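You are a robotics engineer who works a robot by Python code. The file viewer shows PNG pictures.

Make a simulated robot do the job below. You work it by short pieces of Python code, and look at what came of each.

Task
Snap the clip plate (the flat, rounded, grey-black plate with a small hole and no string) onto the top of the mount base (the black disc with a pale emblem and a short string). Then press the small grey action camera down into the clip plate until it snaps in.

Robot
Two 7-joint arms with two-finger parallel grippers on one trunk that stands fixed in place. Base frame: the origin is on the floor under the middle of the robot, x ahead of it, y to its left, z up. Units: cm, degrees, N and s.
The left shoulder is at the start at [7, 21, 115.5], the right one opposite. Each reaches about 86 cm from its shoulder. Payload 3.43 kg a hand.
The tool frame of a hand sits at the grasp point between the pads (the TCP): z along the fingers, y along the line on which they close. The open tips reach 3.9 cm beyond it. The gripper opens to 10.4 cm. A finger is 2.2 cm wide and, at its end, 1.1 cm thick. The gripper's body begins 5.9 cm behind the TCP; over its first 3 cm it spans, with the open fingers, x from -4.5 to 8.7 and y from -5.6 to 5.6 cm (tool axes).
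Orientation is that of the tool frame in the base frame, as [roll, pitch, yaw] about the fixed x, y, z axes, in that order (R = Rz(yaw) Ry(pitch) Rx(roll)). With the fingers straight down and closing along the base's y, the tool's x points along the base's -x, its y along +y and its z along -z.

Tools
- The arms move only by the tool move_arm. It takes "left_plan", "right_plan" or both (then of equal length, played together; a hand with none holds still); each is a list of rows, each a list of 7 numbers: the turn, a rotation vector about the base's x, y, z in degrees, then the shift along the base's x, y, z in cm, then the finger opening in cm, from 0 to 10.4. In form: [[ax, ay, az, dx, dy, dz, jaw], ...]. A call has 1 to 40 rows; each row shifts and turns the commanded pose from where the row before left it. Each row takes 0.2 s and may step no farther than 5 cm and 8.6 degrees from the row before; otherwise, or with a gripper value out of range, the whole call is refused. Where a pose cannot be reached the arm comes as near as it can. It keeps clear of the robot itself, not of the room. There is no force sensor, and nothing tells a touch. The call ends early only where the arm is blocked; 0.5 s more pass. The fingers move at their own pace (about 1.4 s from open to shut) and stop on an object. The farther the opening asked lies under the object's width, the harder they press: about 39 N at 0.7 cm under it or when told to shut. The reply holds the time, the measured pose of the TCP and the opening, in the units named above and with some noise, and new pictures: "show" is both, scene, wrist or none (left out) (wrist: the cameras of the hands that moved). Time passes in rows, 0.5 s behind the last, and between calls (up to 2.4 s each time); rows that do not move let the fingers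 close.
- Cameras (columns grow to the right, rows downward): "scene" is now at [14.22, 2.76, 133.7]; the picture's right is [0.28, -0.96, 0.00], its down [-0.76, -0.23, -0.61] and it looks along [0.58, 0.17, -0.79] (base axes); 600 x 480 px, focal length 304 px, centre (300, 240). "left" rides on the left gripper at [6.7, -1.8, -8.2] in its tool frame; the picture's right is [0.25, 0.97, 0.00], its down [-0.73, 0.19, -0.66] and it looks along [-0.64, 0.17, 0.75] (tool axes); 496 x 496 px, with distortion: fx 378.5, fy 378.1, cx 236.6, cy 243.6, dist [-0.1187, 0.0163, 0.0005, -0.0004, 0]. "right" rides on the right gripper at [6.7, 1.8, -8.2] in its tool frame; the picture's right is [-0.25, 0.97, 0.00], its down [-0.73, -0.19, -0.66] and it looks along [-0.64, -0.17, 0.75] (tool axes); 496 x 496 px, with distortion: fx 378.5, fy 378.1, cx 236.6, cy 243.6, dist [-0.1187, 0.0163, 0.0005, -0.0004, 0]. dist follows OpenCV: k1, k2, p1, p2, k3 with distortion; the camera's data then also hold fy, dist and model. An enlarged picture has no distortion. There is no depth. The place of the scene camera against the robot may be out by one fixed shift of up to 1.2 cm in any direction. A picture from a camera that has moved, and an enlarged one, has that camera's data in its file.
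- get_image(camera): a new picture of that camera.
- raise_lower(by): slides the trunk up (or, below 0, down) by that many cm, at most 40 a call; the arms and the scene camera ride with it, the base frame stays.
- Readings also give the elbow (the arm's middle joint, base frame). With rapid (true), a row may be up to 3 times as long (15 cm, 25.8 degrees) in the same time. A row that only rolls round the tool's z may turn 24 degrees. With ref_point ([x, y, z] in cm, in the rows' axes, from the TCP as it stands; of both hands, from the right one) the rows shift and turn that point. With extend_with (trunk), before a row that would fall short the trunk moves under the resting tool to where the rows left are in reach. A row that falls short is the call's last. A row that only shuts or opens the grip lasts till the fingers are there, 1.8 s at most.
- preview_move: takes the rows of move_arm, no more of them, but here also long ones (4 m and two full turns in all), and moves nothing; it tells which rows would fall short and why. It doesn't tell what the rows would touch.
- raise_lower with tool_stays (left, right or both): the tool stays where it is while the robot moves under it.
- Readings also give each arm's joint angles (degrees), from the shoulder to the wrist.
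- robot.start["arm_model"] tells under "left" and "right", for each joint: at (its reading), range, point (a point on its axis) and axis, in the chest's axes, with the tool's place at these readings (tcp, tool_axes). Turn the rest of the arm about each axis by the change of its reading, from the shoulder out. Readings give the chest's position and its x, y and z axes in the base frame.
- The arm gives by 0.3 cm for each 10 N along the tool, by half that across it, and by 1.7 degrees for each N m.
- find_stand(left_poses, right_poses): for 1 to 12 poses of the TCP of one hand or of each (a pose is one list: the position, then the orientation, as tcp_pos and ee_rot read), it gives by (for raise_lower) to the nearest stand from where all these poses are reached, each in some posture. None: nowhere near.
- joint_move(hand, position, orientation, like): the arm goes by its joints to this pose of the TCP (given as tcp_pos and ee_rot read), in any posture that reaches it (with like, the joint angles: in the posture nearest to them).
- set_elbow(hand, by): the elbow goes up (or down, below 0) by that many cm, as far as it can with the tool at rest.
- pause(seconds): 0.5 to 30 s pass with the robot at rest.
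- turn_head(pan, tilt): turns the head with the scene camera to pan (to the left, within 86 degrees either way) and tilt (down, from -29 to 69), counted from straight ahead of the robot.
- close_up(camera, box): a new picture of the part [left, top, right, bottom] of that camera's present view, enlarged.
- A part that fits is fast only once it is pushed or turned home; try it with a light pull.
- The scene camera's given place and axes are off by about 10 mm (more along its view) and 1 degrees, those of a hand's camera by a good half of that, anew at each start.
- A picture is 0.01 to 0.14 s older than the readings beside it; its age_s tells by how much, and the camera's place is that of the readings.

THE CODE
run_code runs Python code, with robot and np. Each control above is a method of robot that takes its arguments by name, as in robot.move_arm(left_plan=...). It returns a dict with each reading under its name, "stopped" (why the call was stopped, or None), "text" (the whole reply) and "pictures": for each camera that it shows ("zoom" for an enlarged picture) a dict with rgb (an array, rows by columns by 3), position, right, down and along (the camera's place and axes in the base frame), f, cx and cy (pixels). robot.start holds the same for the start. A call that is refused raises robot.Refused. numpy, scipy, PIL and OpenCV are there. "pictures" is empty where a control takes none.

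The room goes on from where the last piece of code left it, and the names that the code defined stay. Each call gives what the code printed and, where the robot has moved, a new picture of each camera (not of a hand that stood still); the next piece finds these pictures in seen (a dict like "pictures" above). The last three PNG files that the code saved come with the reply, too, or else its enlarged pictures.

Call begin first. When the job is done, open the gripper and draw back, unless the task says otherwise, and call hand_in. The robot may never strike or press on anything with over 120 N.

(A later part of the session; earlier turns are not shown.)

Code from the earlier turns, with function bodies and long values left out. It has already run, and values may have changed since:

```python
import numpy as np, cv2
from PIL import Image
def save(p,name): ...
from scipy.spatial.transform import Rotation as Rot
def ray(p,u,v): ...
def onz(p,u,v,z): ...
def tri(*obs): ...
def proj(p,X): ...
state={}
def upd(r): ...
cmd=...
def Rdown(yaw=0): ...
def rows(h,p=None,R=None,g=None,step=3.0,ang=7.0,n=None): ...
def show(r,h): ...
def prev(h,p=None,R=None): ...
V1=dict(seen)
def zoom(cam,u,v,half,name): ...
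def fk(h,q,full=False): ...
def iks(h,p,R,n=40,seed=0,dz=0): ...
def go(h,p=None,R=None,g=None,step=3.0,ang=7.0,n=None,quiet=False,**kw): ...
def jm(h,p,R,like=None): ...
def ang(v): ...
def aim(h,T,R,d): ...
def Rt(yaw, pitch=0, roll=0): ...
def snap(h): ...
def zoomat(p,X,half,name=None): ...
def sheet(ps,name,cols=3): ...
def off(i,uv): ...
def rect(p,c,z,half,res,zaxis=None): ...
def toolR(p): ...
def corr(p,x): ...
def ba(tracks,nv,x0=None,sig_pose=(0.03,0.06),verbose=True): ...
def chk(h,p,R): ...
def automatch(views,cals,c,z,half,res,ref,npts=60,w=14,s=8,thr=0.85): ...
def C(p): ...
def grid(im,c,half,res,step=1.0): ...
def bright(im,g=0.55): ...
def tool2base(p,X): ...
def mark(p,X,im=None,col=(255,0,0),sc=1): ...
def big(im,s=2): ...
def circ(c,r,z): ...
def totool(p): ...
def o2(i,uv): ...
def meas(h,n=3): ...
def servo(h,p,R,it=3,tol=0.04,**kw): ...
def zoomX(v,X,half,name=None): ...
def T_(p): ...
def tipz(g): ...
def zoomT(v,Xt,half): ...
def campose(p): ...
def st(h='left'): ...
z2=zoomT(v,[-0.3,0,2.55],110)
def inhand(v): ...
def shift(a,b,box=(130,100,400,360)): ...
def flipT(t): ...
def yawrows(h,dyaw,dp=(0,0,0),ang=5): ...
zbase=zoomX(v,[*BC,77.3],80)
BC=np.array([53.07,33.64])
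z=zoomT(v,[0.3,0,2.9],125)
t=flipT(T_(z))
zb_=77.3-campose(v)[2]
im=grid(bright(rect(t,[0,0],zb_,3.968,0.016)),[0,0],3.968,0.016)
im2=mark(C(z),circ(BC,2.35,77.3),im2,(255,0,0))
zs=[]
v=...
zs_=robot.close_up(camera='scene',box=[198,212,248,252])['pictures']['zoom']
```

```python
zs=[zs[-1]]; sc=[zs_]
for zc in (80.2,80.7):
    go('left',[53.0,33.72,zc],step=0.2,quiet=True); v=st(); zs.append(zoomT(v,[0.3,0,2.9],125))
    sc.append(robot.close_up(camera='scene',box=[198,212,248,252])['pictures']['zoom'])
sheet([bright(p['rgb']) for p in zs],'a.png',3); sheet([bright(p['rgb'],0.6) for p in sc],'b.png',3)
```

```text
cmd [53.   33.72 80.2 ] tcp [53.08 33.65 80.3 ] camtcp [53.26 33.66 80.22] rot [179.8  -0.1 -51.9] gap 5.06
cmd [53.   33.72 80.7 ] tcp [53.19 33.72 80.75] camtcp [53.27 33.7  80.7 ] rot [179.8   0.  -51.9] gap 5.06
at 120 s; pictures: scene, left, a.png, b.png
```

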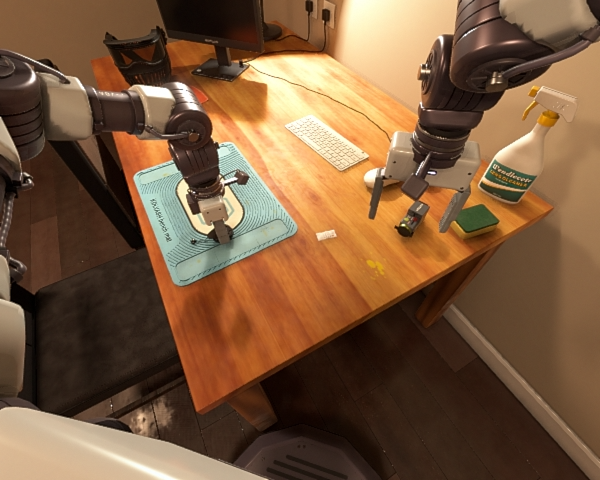

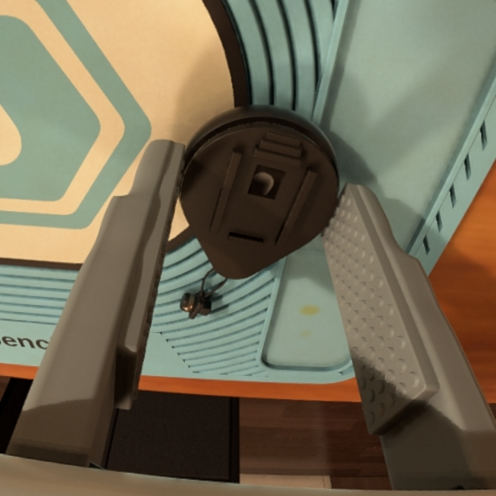

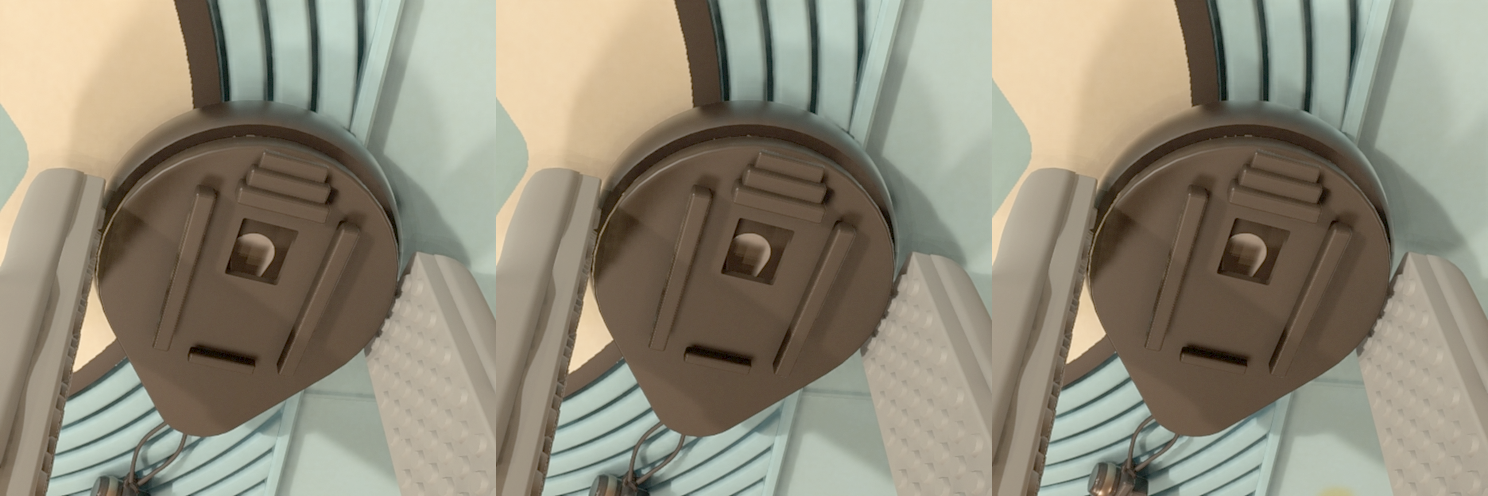

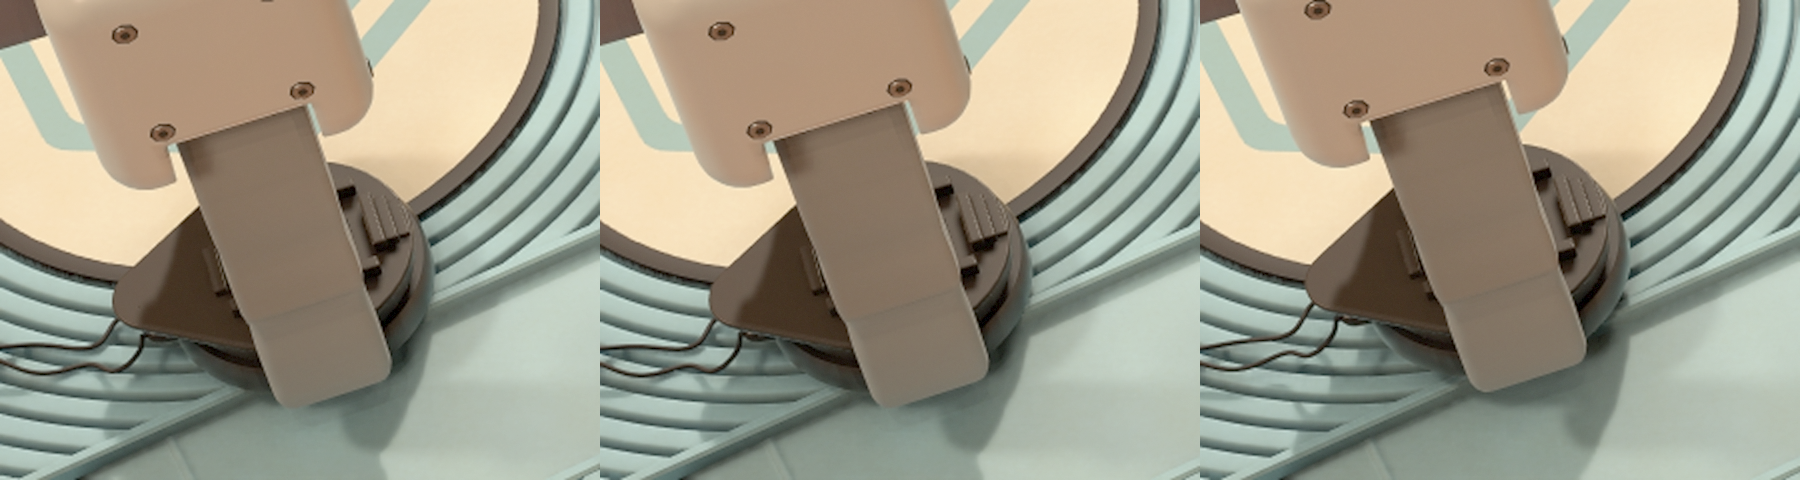

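```python
go('left',[52.98,33.72,80.15],step=0.15,quiet=True); st()
go('left',[52.98,33.72,80.25],g=6.0,n=4,quiet=True); st()
go('left',[52.98,33.72,84],step=0.8,quiet=True); 
go('left',g=10.4,quiet=True)
R=Rt(-232,20); go('left',aim('left',[53,33.7,77.8],R,22),R)
v=st(); za=zoomX(v,[52.7,34.1,77.8],80)
sheet([bright(za['rgb']),grid(bright(rect(C(za),[52.7,34.1],77.88,3.968,0.016)),[52.7,34.1],3.968,0.016)],'a.png',2)
zs_=robot.close_up(camera='scene',box=[198,212,248,252])['pictures']['zoom']; Image.fromarray(bright(zs_['rgb'],0.6)).save('b.png')
```

```text
cmd [52.98 33.72 80.15] tcp [53.01 33.79 80.3 ] camtcp [53.1  33.7  80.15] rot [179.8  -0.1 -51.9] gap 5.06
cmd [52.98 33.72 80.25] tcp [52.89 33.81 80.1 ] camtcp [53.05 33.74 80.13] rot [179.7  -0.1 -51.9] gap 6.06
left pos [56.99, 31.56, 88.03] rot [179.5, -20.0, -51.9] gap 10.41 J [105.7, 52.3, -119.2, 90.8, -53.3, 13.8, -100.5] stopped None
cmd [57.05 31.67 88.12] tcp [56.98 31.56 88.01] camtcp [57.04 31.7  88.  ] rot [179.5 -20.  -51.9] gap 10.41
at 127 s; pictures: scene, left, a.png, b.png
```

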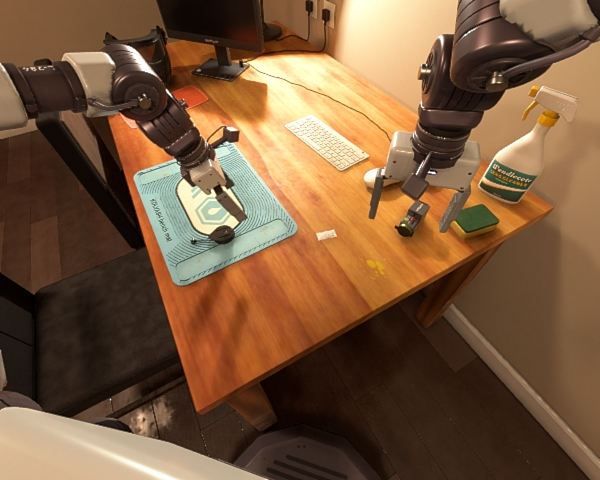

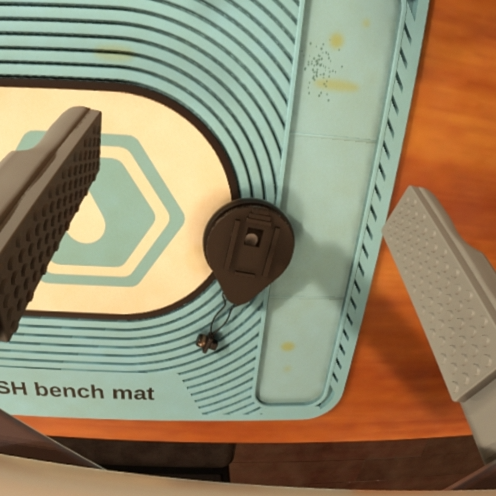

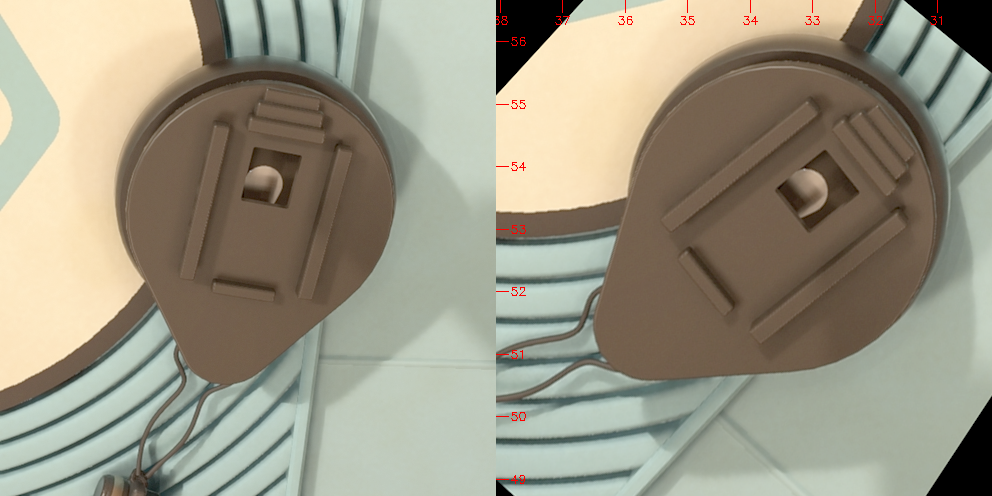

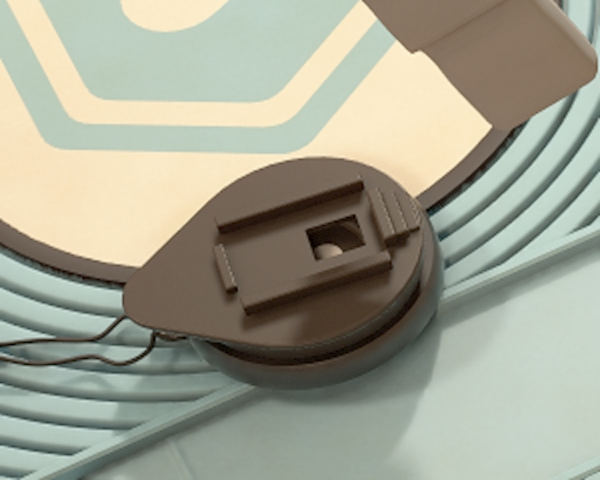

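```python
print(chk('right',[36,-22,106],Rdown(0)))
print(chk('right',[36,-22,106],Rdown(20)))
for dz in (0,-12):
  for pit in (-10,-20,-30):
    print('dz',dz,'pit',pit); iks('left',[68.5,-8.3,80],Rt(-24,pit),n=8,dz=dz)
```

```text
right hand would fall short: row 4, 6, 7, 9 (row 4: joint 3, 7 at its end (1 is at the shoulder); short by 1.7 cm and 0.0 degrees; the last pose is in reach with the trunk moved by -10.0 cm; with extend_with the robot looks for a place from which the rows are in reach)
right hand would fall short: row 1, 2, 3, 4, 5, 6, 7, 8, 9 (row 1: joint 3, 7 at its end (1 is at the shoulder); short by 1.8 cm and 2.0 degrees; another posture of the arm reaches the last pose; with extend_with the robot looks for a place from which the rows are in reach)
dz 0 pit -10
dz 0 pit -20
[  85.  -22. -140.   23.  -43.   27.  134.] margin 1.0 elbow [ 38.78   5.82 110.37]
[  79.  -23.  134.    5.   46.   36. -125.] margin 0.0 elbow [ 39.42   9.11 106.92]
dz 0 pit -30
[ 64.  -7. -53.  42. -51. -47.  75.] margin 16.0 elbow [ 39.15  14.44 101.74]
dz -12 pit -10
dz -12 pit -20
[  98.  -18. -122.   31.  -59.   23.  126.] margin 5.0 elbow [ 39.77   7.53 118.79]
[  92.  -23.  127.    4.   65.   33. -108.] margin 0.0 elbow [ 40.6    9.32 114.73]
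dz -12 pit -30
[ 91.  -5. -90.  50. -64. -14. 118.] margin 18.0 elbow [ 42.06  14.96 115.9 ]
at 127 s; pictures: scene
```

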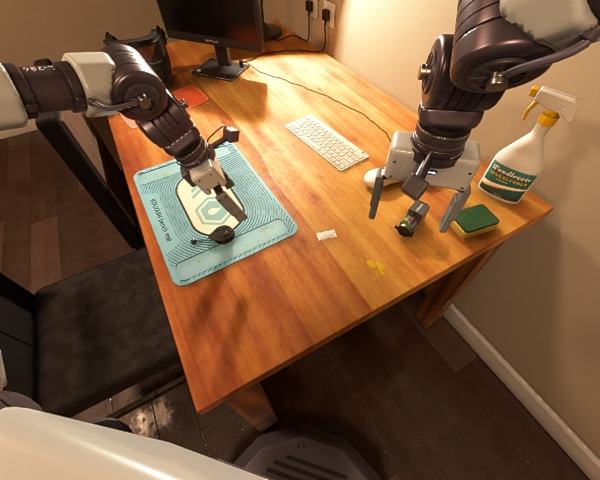

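```python
AC=np.array([69,-8.7,78.5])
Rr=Rt(50,-5); pr=aim('right',AC,Rr,32); print(pr)
iks('right',pr,Rr,n=20)
print(tri((V1['scene'],505,190),(V1['right'],115,400)), onz(V1['scene'],502,200,76.1), onz(V1['scene'],473,225,77))
```

```text
[ 56.5  -17.93  93.04]
[ 112.   27. -120.   90.  -65.   18.  103.] margin 19.0 elbow [ 38.09 -34.47 126.29]
[123. -21. 146.  93.  48.  24. 153.] margin 1.0 elbow [ 36.71 -10.02 131.78]
(array([ 73.2 , -23.98,  89.98]), [2.12, 2.12]) [ 84.17 -32.2   76.1 ] [ 71.98 -24.02  77.  ]
at 127 s; pictures: none, as the robot has not moved
```

```python
r=go('right',[47,-5,104],Rdown(-15))
try:
    r=jm('right',[48,-18,104],Rr,like=[120,27,-120,100,-65,18,103])
    go('right',[55,-19,93],Rr)
    vr=snap('right')
    u,w=proj(vr,AC)[0]; print(u,w)
    zr1=zoomX(vr,AC,75); Image.fromarray(big(bright(zr1['rgb'],0.7))).save('a.png')
except robot.Refused as e: print('refused',e)
```

```text
right pos [47.05, -4.84, 104.0] rot [-179.9, 0.1, 164.6] gap 10.39 J [141.5, 4.5, -135.2, 106.7, -38.7, 39.0, -155.5] stopped None
right pos [47.87, -18.03, 104.0] rot [-179.9, 4.9, -130.0] gap 10.39 J [130.2, 33.7, -116.4, 112.0, -70.4, 26.9, 116.8] stopped None
right pos [55.14, -18.95, 92.94] rot [180.0, 4.9, -130.0] gap 10.39 J [114.6, 29.1, -122.8, 95.9, -62.6, 17.7, 105.8] stopped None
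236.63905517606054 260.3303191153655
at 136 s; pictures: scene, right, a.png
```

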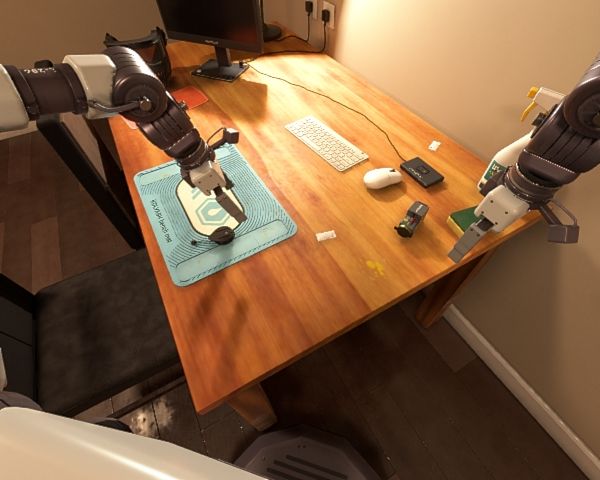

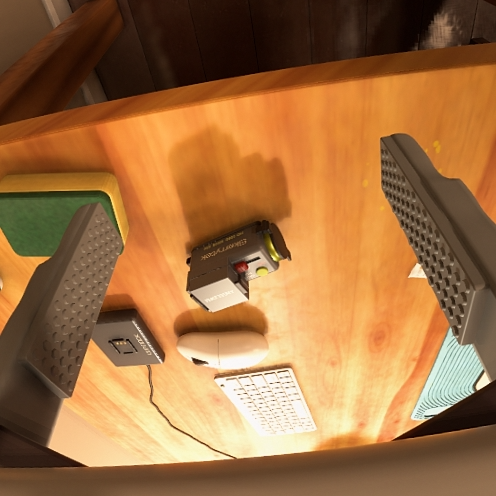

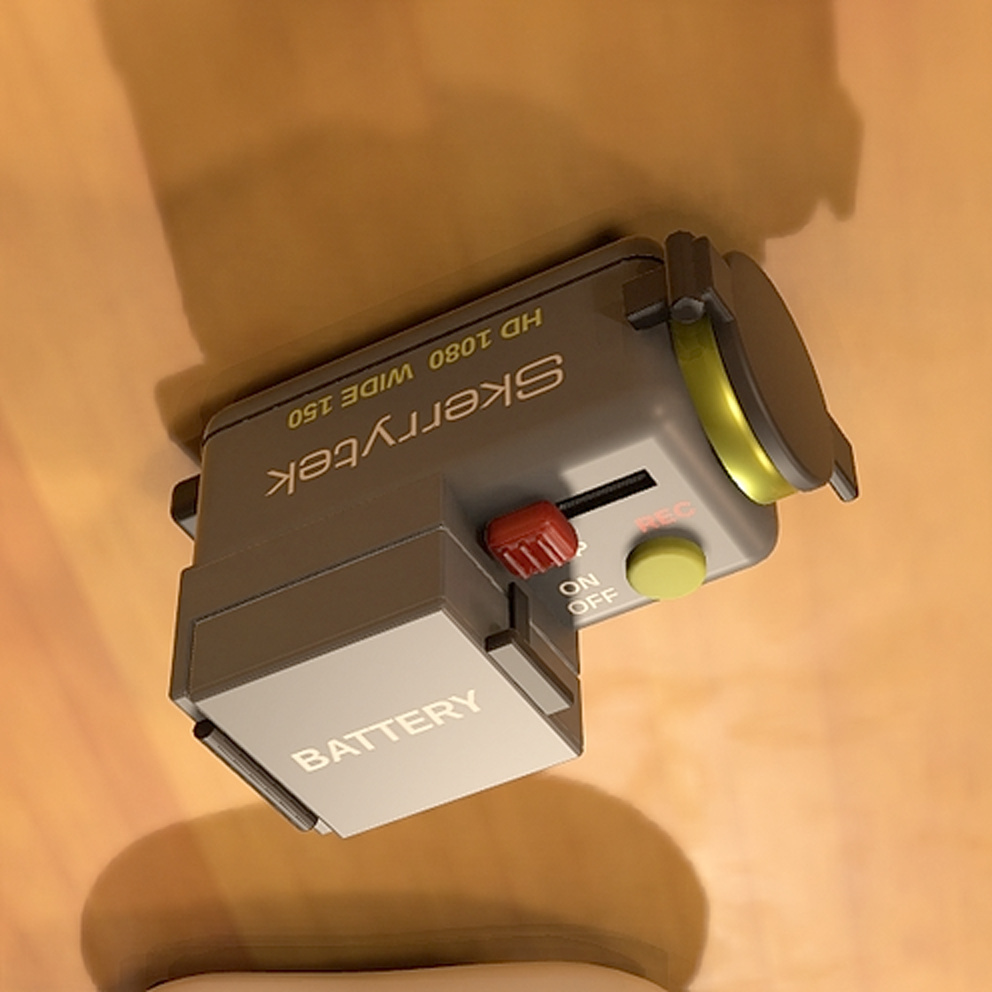

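```python
go('right',[44,-30,99],Rr)
go('left',[55,26,93],Rt(-232,0))
go('left',[56,18,93],Rt(-150,0))
cv_=[];cz=[]
for yaw,pit,d in [(-95,-12,28),(-55,-5,28),(-24,-10,27)]:
    R=Rt(yaw,pit); p=aim('left',AC,R,d); p[2]=max(p[2],90)
    t=chk('left',p,R); print(yaw,pit,p,t)
    if 'every row' not in t: continue
    go('left',p,R); v=snap('left'); cv_.append(v); cz.append(zoomX(v,AC,75))
sheet([bright(p['rgb'],0.7) for p in cz],'a.png',3)
```

```text
right pos [43.97, -29.93, 98.78] rot [180.0, 4.9, -130.0] gap 10.39 J [132.1, 52.9, -126.1, 120.6, -71.8, 18.9, 103.8] stopped None
left pos [54.9, 25.94, 93.27] rot [179.9, -0.2, -52.0] gap 10.41 J [112.8, 34.6, -119.9, 90.3, -73.0, 18.3, -88.3] stopped None
left pos [56.07, 17.86, 93.12] rot [-179.9, 0.1, 29.8] gap 10.41 J [110.3, 24.4, -116.0, 87.2, -73.6, 19.1, 1.2] stopped None
-95 -12 [67.24  5.14 90.  ] every row is in reach
left pos [67.3, 5.18, 89.92] rot [180.0, 11.8, 85.0] gap 10.41 J [96.2, -9.1, -136.4, 22.3, -64.0, 55.6, 38.7] stopped None
-55 -5 [59.52 -0.33 90.27] every row is in reach
left pos [59.46, -0.34, 90.33] rot [179.7, 4.9, 124.7] gap 10.41 J [99.9, 0.7, -105.4, 63.2, -75.7, 14.6, 98.6] stopped None
-24 -10 [56.44 -6.16 90.  ] every row is in reach
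left pos [56.42, -6.14, 89.94] rot [179.9, 10.0, 156.1] gap 10.41 J [101.1, -3.3, -105.8, 73.9, -71.2, 6.8, 144.6] stopped None
at 151 s; pictures: scene, right, left, a.png
```

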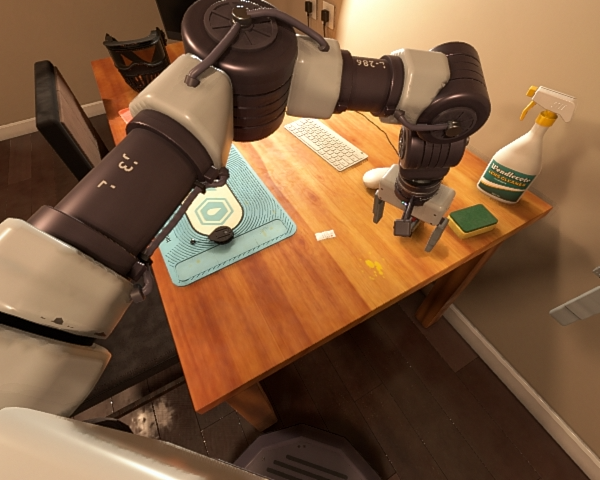

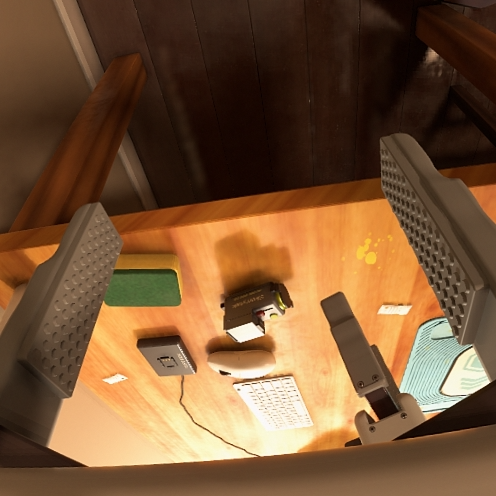

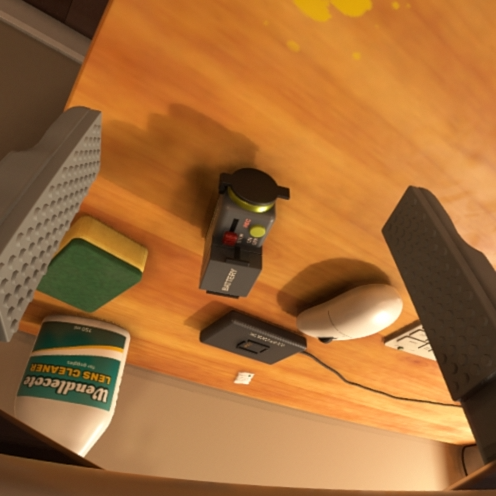

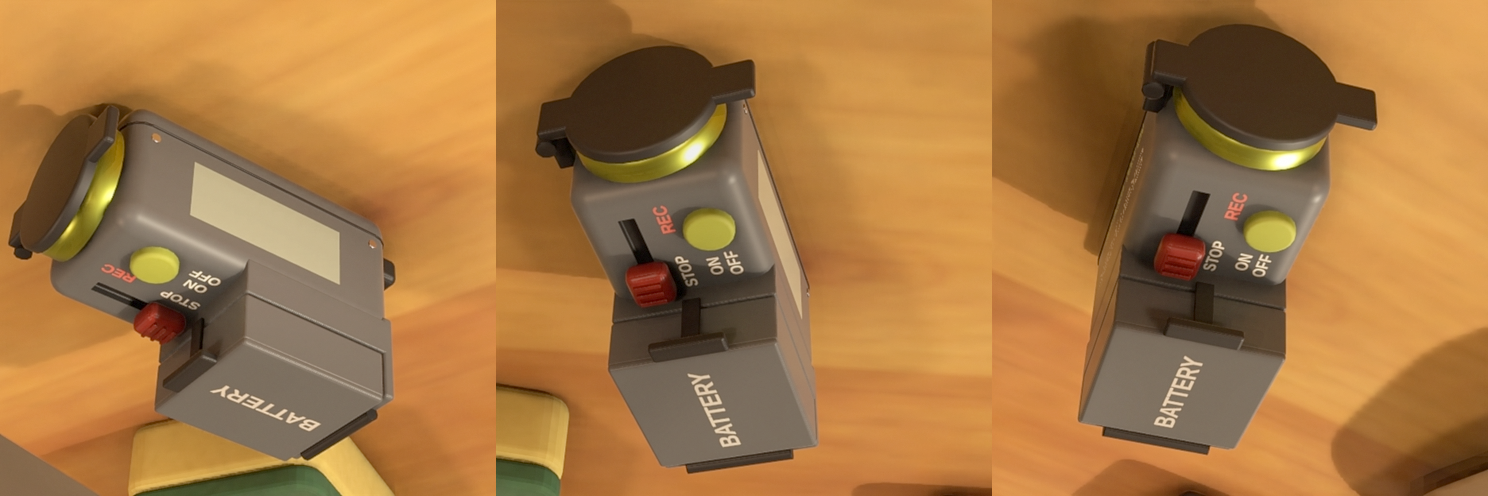

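```python
K={'btn':[(154,265),(709,229),(1268,231)],'lidF+':[(245,337),(777,338),(1285,355)],'lidF-':[(157,410),(610,364),(1105,335)],
'lidR+':[(384,398),(816,446),(1235,447)],'lidR-':[(298,461),(667,466),(1079,423)],'screwF':[(157,138),(745,110),None],
'slotF':[(95,288),(627,220),(1200,192)],'step+':[(248,262),(774,266),(1284,282)]}
KX={}
for k,l in K.items():
    X,res=tri(*[(C(cz[i]),*off(i,uv)) for i,uv in enumerate(l) if uv]); KX[k]=X; print(k,X,res)
ax=(KX['lidF+']+KX['lidF-']-KX['lidR+']-KX['lidR-'])/2; print('axis',ax,ang(ax))
sd=(KX['lidF+']-KX['lidF-']+KX['lidR+']-KX['lidR-'])/2; print('side',sd,np.linalg.norm(sd),ang(sd))
```

```text
btn [66.84 -7.84 79.96] [0.02, 0.04, 0.03]
lidF+ [68.86 -7.74 81.56] [0.02, 0.05, 0.03]
lidF- [ 67.45 -11.09  81.6 ] [0.04, 0.14, 0.18]
lidR+ [72.2  -9.3  81.65] [0.05, 0.1, 0.05]
lidR- [ 70.97 -12.63  81.53] [0.04, 0.06, 0.04]
screwF [66.57 -6.72 77.37] [0.02, 0.02]
slotF [65.65 -9.02 79.88] [0.04, 0.02, 0.04]
step+ [68.85 -7.76 79.62] [0.03, 0.05, 0.03]
axis [-3.43  1.55 -0.01] 155.71348698116861
side [1.32 3.34 0.04] 3.5902046223121666 68.38016552237255
at 151 s; pictures: none, as the robot has not moved
```

```python
def rectp(p,o,eu,ev_,half,res,lab=True,g=0.7):
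    n=int(round(2*half/res)); a=(np.arange(n)-n/2+.5)*res
    X=np.array(o)+a[None,:,None]*np.array(eu)-a[:,None,None]*np.array(ev_)
    d=X.reshape(-1,3)-p['position']; x=d@p['right']/(d@p['along']); y=d@p['down']/(d@p['along'])
    if 'dist' in p:
        k1,k2,p1,p2,_=p['dist']; r2=np.minimum(x*x+y*y,2); f=1+k1*r2+k2*r2*r2; x,y=x*f,y*f
    im=bright(cv2.remap(p['rgb'],(x*p['f']+p['cx']).reshape(n,n).astype('f4'),(y*p['f']+p['cy']).reshape(n,n).astype('f4'),cv2.INTER_CUBIC),g).copy()
    if lab:
        for t in range(-int(half),int(half)+1):
            u=int(round(t/res+n/2-.5)); w=int(round(-t/res+n/2-.5))
            cv2.line(im,(u,0),(u,10),(255,0,0),1); cv2.putText(im,str(t),(u-6,22),0,0.4,(255,0,0)); cv2.line(im,(0,w),(10,w),(255,0,0),1); cv2.putText(im,str(t),(12,w+4),0,0.4,(255,0,0))
    return im
def uv2(a): return np.array([np.cos(np.radians(a)),np.sin(np.radians(a)),0])
ez=np.array([0,0,1.])
ea=uv2(157); es=uv2(67)
O=np.array([69.87,-10.19,79.0])+1.7*ea; print(O)
sheet([rectp(C(cz[0]),O+1.8*es,ea,ez,5,0.02),rectp(C(cz[2]),[O[0],O[1],81.58],ea,-es,5,0.02),rectp(C(cz[0]),[O[0],O[1],81.58],ea,-es,5,0.02),
 rectp(C(cz[2]),O+4.2*ea,es,ez,5,0.02),rectp(C(cz[2]),[O[0],O[1],79.7],ea,-es,5,0.02),rectp(zr1,O-1.8*es,ea,ez,5,0.02)],'a.png',3)
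```

```text
[68.31 -9.53 79.  ]
at 151 s; pictures: a.png
```

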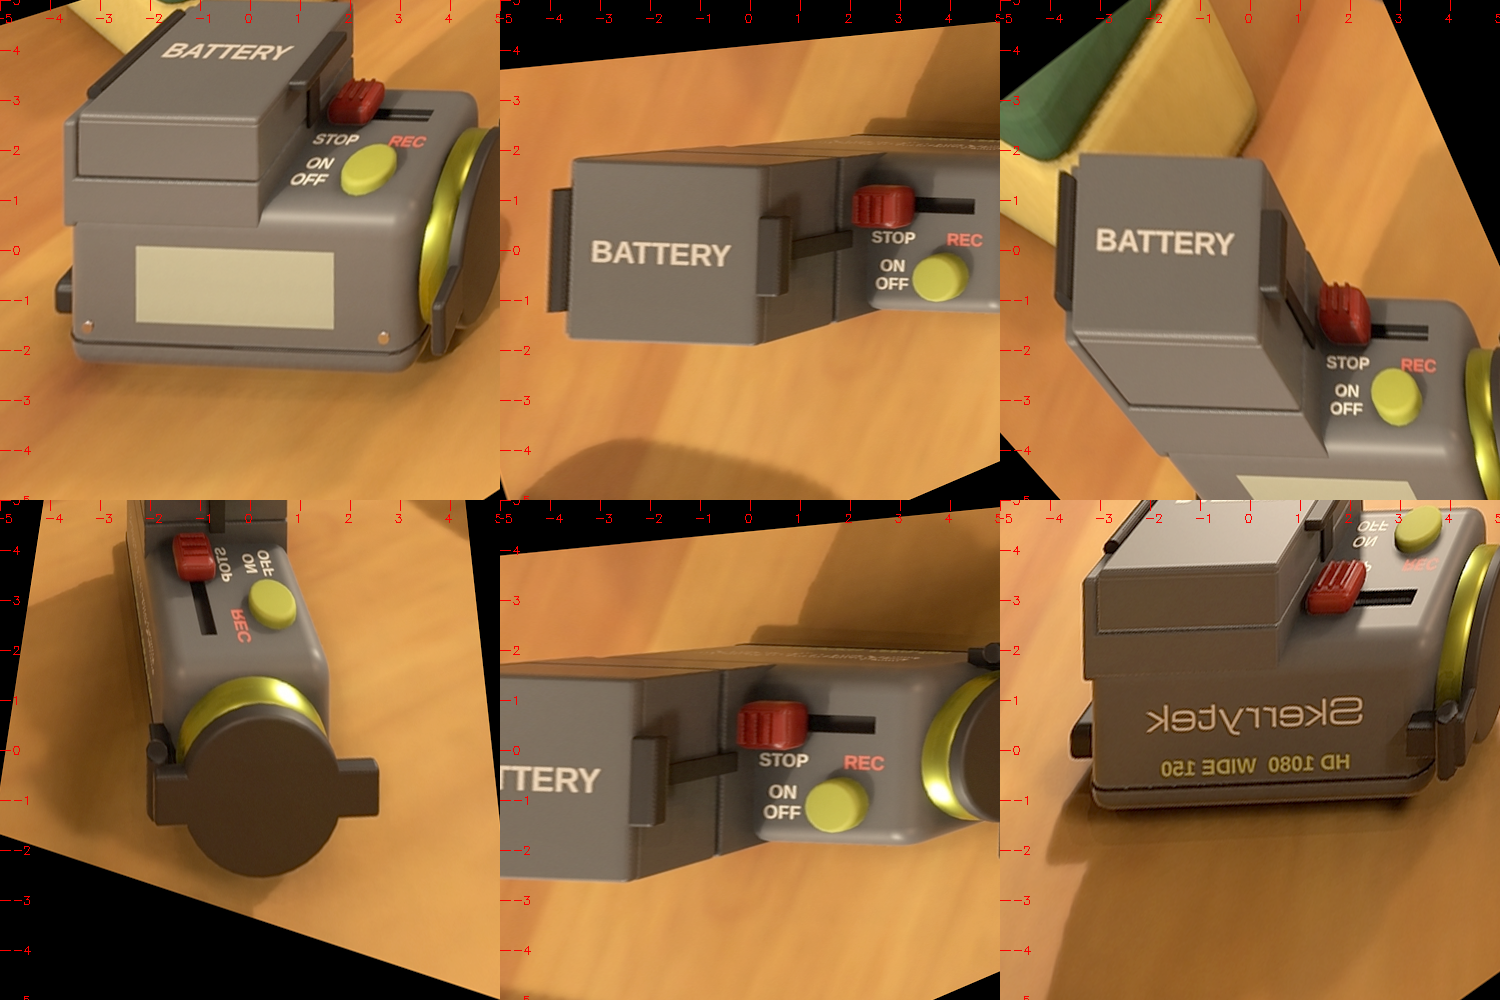

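```python
AY=155.4; ea=uv2(AY); es=uv2(AY-90)
OB=np.array([69.87,-10.19,0])+1.7*ea; print(OB)
PIT=-28
Rg=Rt(AY-180,PIT); tz=Rg.apply([0,0,1]); print(tz)
tip=OB+(-0.2)*ea+[0,0,77.5]
Pg=tip-tz*tipz(3.6); print(Pg)
pre=Pg-tz*7+[0,0,1.5]
rw=rows('left',pre,Rg,6.6,3,7)[0]
rw2=[[0,0,0,*((Pg-pre)/3),6.6]]*3
print(pre,robot.preview_move(left_plan=rw+rw2)['text'])
iks('left',Pg,Rg,n=8); iks('left',Pg,Rg,n=8,dz=-8)
```

```text
[68.32 -9.48  0.  ]
[ 0.43 -0.2  -0.88]
[67.37 -9.04 79.86]
[64.38 -7.68 87.54] every row is in reach
[ 65.  -8. -54.  41. -54. -47.  78.] margin 15.0 elbow [ 39.19  13.69 102.23]
[ 85.  -6. -86.  47. -64. -19. 113.] margin 17.0 elbow [ 41.78  14.1  112.59]
at 151 s; pictures: scene
```

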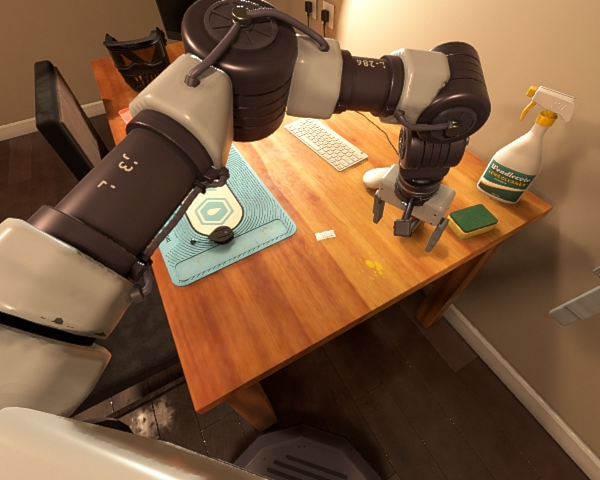

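```python
go('left',pre,Rg,g=6.6,step=2,ang=4); v=st()
z=zoomX(v,AC,130)
def campts(O,yaw,z0=76.55):
    a=uv2(yaw);s=uv2(yaw-90)
    return np.array([np.array([O[0],O[1],0])+a*x+s*y+ez*(zz-76.55+z0) for x,zz in((-3.55,81.58),(0.2,81.58),(0.2,79.62),(3.3,79.62),(3.3,76.6)) for y in(-1.8,1.8)])
im=mark(C(z),campts(OB,AY),bright(z['rgb'],0.7),(0,255,0)); Image.fromarray(big(im)).save('a.png')
```

```text
left pos [64.47, -7.82, 87.69] rot [179.8, 27.6, 155.4] gap 6.59 J [96.2, -1.7, -109.6, 69.0, -54.9, -8.0, 137.8] stopped None
cmd [64.38 -7.68 87.54] tcp [64.42 -7.87 87.67] camtcp [64.38 -7.8  87.69] rot [179.8  27.7 155.4] gap 6.59
at 153 s; pictures: scene, left, a.png
```

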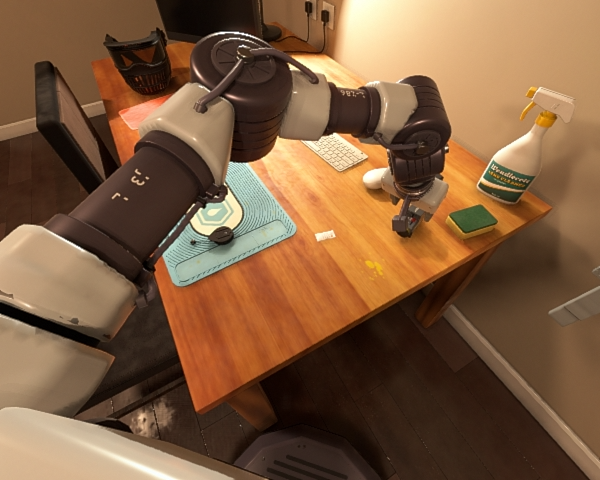

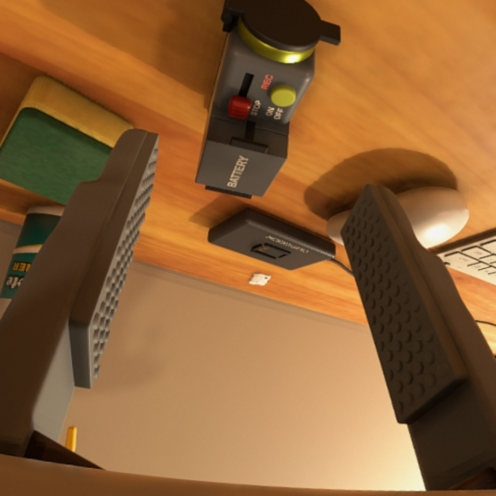

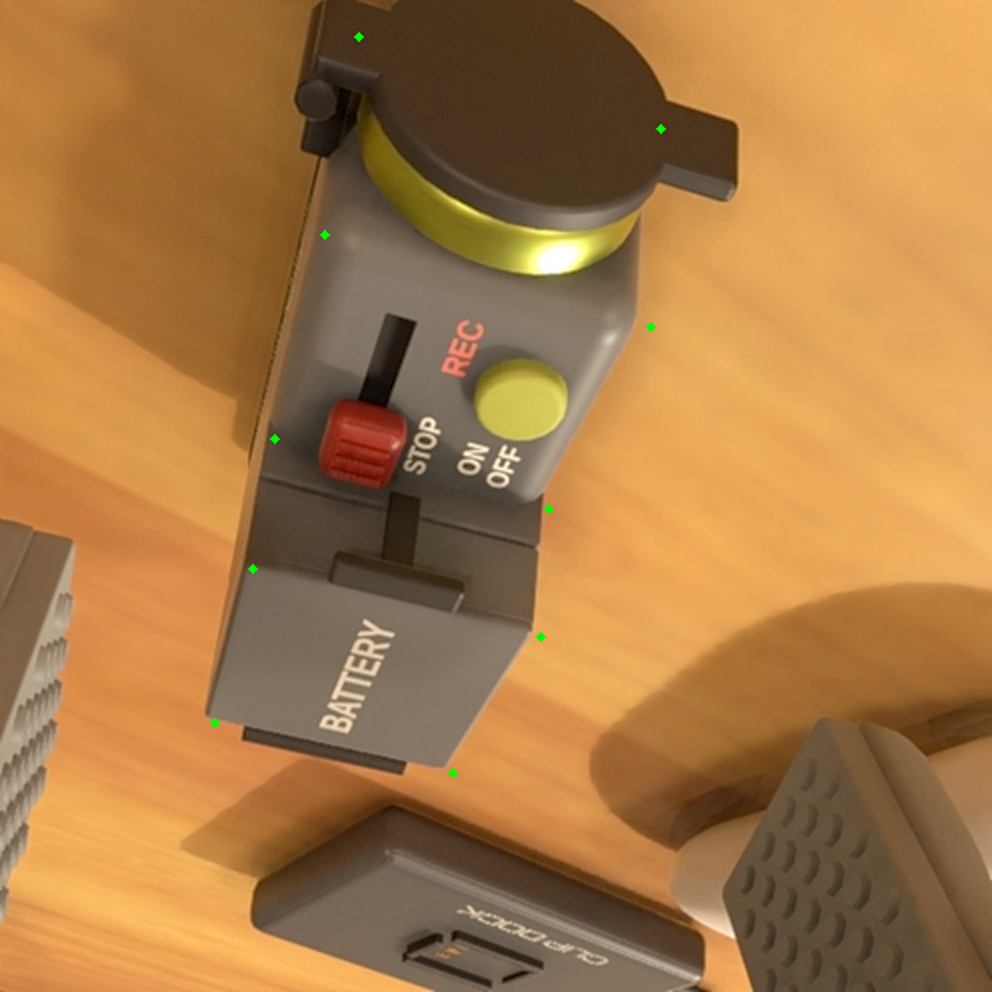

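```python
Pg2=Pg-0.05*es
go('left',Pg2-tz*5,g=6.0,step=1,quiet=True)
go('left',Pg2-tz*1.5,step=0.8,quiet=True); v=st()
e=Pg2-tz*1.5-(campose(v)+v['tcp'])/2; print('err',e)
go('left',Pg2+e,step=0.5,quiet=True); v=st()
vr=snap('right'); zr=zoomX(vr,AC,42); Image.fromarray(big(bright(zr['rgb'],0.7)[::-1,::-1])).save('a.png')
```

```text
cmd [66.71 -8.8  81.18] tcp [66.83 -8.94 81.19] camtcp [66.88 -9.07 81.1 ] rot [179.8  27.5 155.5] gap 6.01
err [-0.15  0.21  0.03]
cmd [67.2  -8.88 79.89] tcp [67.26 -9.14 80.  ] camtcp [67.19 -9.23 79.9 ] rot [179.8  27.5 155.5] gap 6.01
at 158 s; pictures: scene, left, a.png
```

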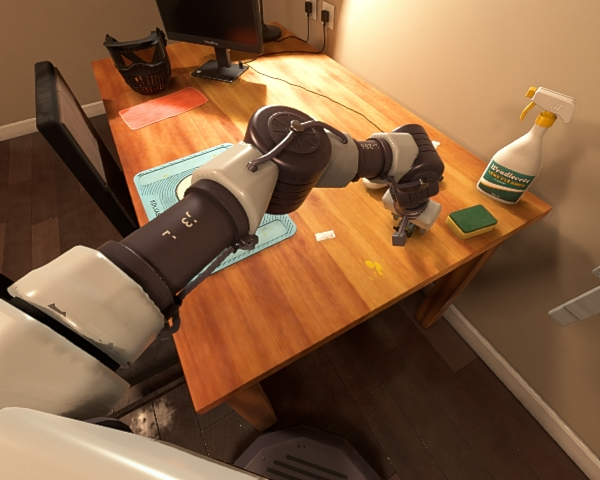

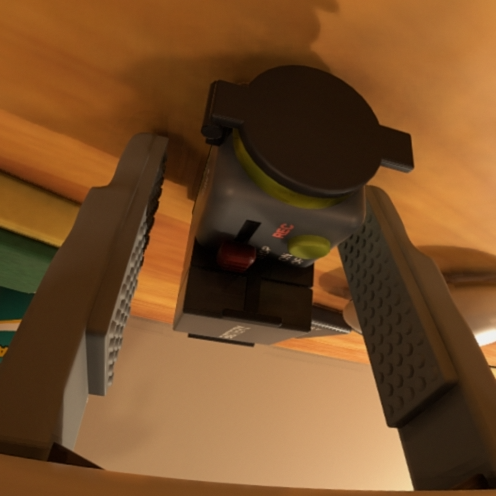

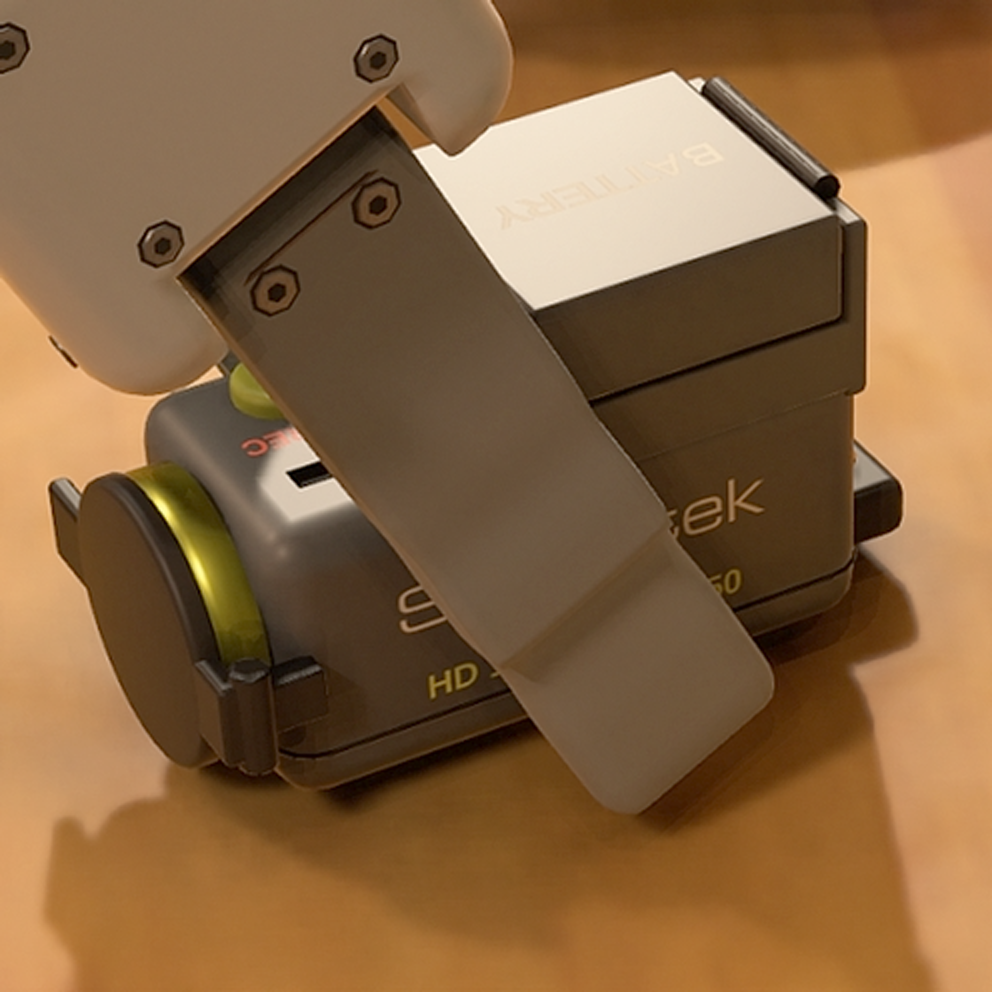

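```python
go('left',g=4.3,quiet=True)
go('left',g=2.9,quiet=True); robot.pause(seconds=0.8); vg=st()
zg=zoomT(vg,[2,0,0],150)
go('left',cmd['left']['p']+[0,0,1.5],step=0.3,quiet=True); v=st()
go('left',cmd['left']['p']+[-1.5,0.7,5],step=1,quiet=True); v=st()
zg2=zoomT(v,[2,0,0],150)
sheet([bright(zg['rgb']),bright(zg2['rgb'])],'a.png',2)
```

```text
cmd [67.2  -8.88 79.89] tcp [67.38 -9.07 79.9 ] camtcp [67.21 -9.11 79.77] rot [179.7  28.1 155.5] gap 3.62
cmd [67.2  -8.88 81.39] tcp [67.05 -9.06 81.44] camtcp [67.27 -8.92 81.42] rot [179.7  28.1 155.5] gap 3.62
cmd [65.7  -8.18 86.39] tcp [65.48 -8.38 86.36] camtcp [65.5  -8.34 86.52] rot [179.7  28.1 155.5] gap 3.62
at 165 s; pictures: scene, left, a.png
```

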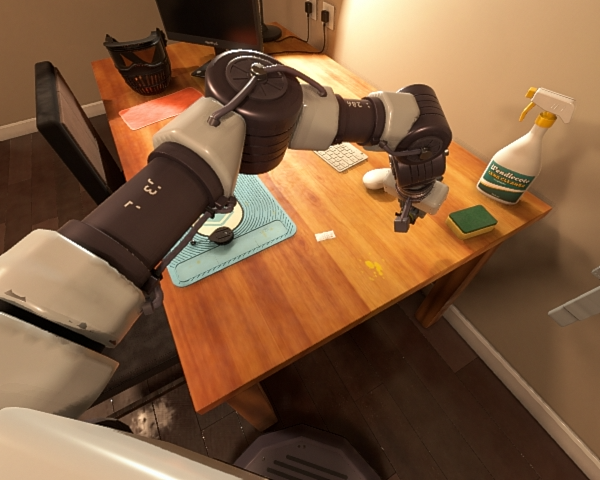

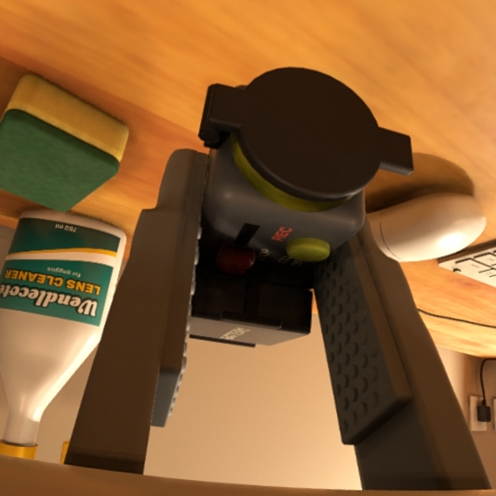

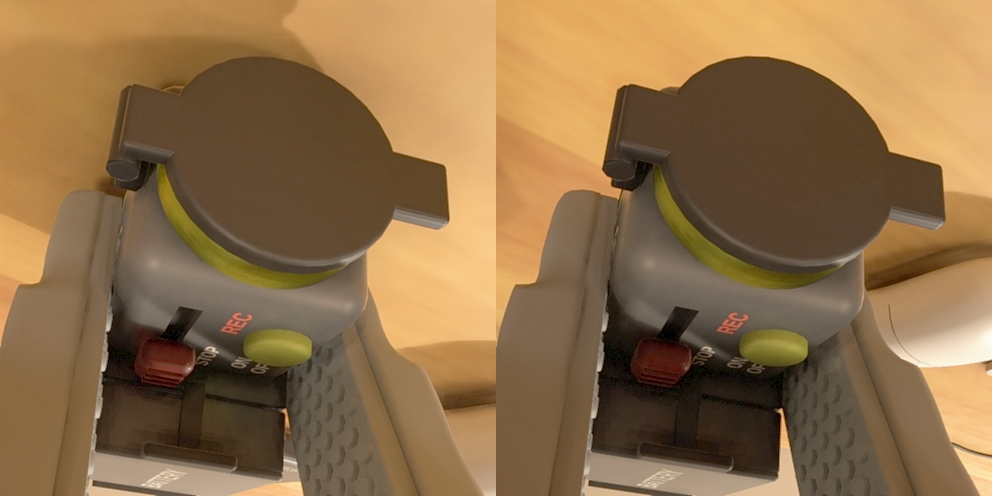

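```python
RL=Rot.from_rotvec(uv2(AY)*25,degrees=True)*Rg
print('bottom normal',Rot.from_rotvec(uv2(AY)*25,degrees=True).apply([0,0,-1]))
RL2=Rot.from_rotvec(uv2(AY)*-25,degrees=True)*Rg
print('bottom normal',Rot.from_rotvec(uv2(AY)*-25,degrees=True).apply([0,0,-1]))
for R in(RL,RL2,Rg):
    print(chk('left',[55,4,106],R))
for yaw,pit in((60,-65),(70,-60),(50,-70),(40,-70)):
    R=Rt(yaw,pit); p=aim('right',[56,3,102],R,28); print(yaw,pit,p,chk('right',p,R))
```

```text
bottom normal [-0.18 -0.38 -0.91]
bottom normal [ 0.18  0.38 -0.91]
every row is in reach
every row is in reach
every row is in reach
60 -65 [45.27 -9.67 97.24] every row is in reach
70 -60 [ 47.51 -11.68  98.68] every row is in reach
50 -70 [43.53 -7.25 95.83] every row is in reach
40 -70 [41.94 -4.93 95.83] right hand would fall short: row 6, 7, 8, 9, 10 (row 6: joint 3, 4 at its end (1 is at the shoulder); short by 0.9 cm and 2.0 degrees; the last pose is in reach with the trunk moved by 5.0 cm; with extend_with the robot looks for a place from which the rows are in reach)
at 165 s; pictures: scene
```

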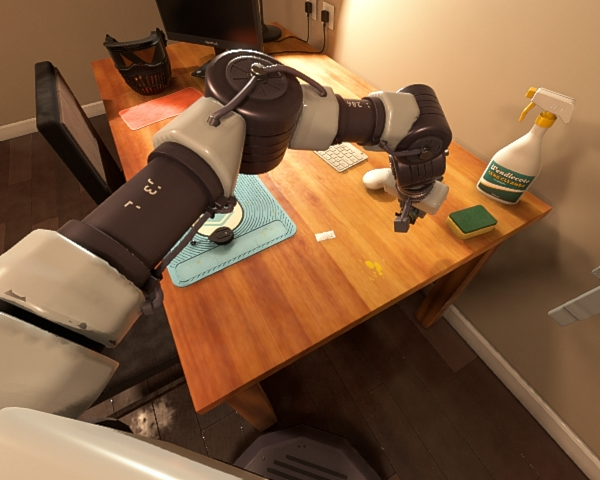

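```python
go('left',[58,0,98],Rg,step=2)
go('left',[55,5,108],RL,step=2,ang=4)
R=Rt(65,-65); p=aim('right',[56,3,102],R,30); print(p,chk('right',p,R))
go('right',p,R)
vl=st(); vr=snap('right')
Xb=tool2base(vl,[0.3,0,3.7]); zu=zoomX(vr,Xb,75); Image.fromarray(big(bright(zu['rgb'],0.55)[::-1,::-1])).save('a.png')
```

```text
left pos [57.83, 0.08, 98.22] rot [179.8, 28.0, 155.4] gap 3.62 J [109.2, 14.7, -102.5, 99.6, -65.9, -7.8, 151.1] stopped None
left pos [54.95, 4.91, 107.94] rot [-152.2, 25.0, 167.9] gap 3.62 J [110.6, 35.5, -89.7, 105.3, -60.0, 12.1, 150.8] stopped None
[ 45.3  -12.14  96.71] every row is in reach
right pos [45.28, -12.23, 96.88] rot [-179.8, 64.8, -114.9] gap 10.39 J [98.9, 67.2, -119.5, 131.8, -6.7, -2.2, 78.2] stopped None
cmd [ 55.   5. 108.] tcp [ 54.94   4.9  107.91] camtcp [ 54.99   4.89 107.95] rot [-152.3   25.1  168. ] gap 3.62
at 174 s; pictures: scene, right, left, a.png
```

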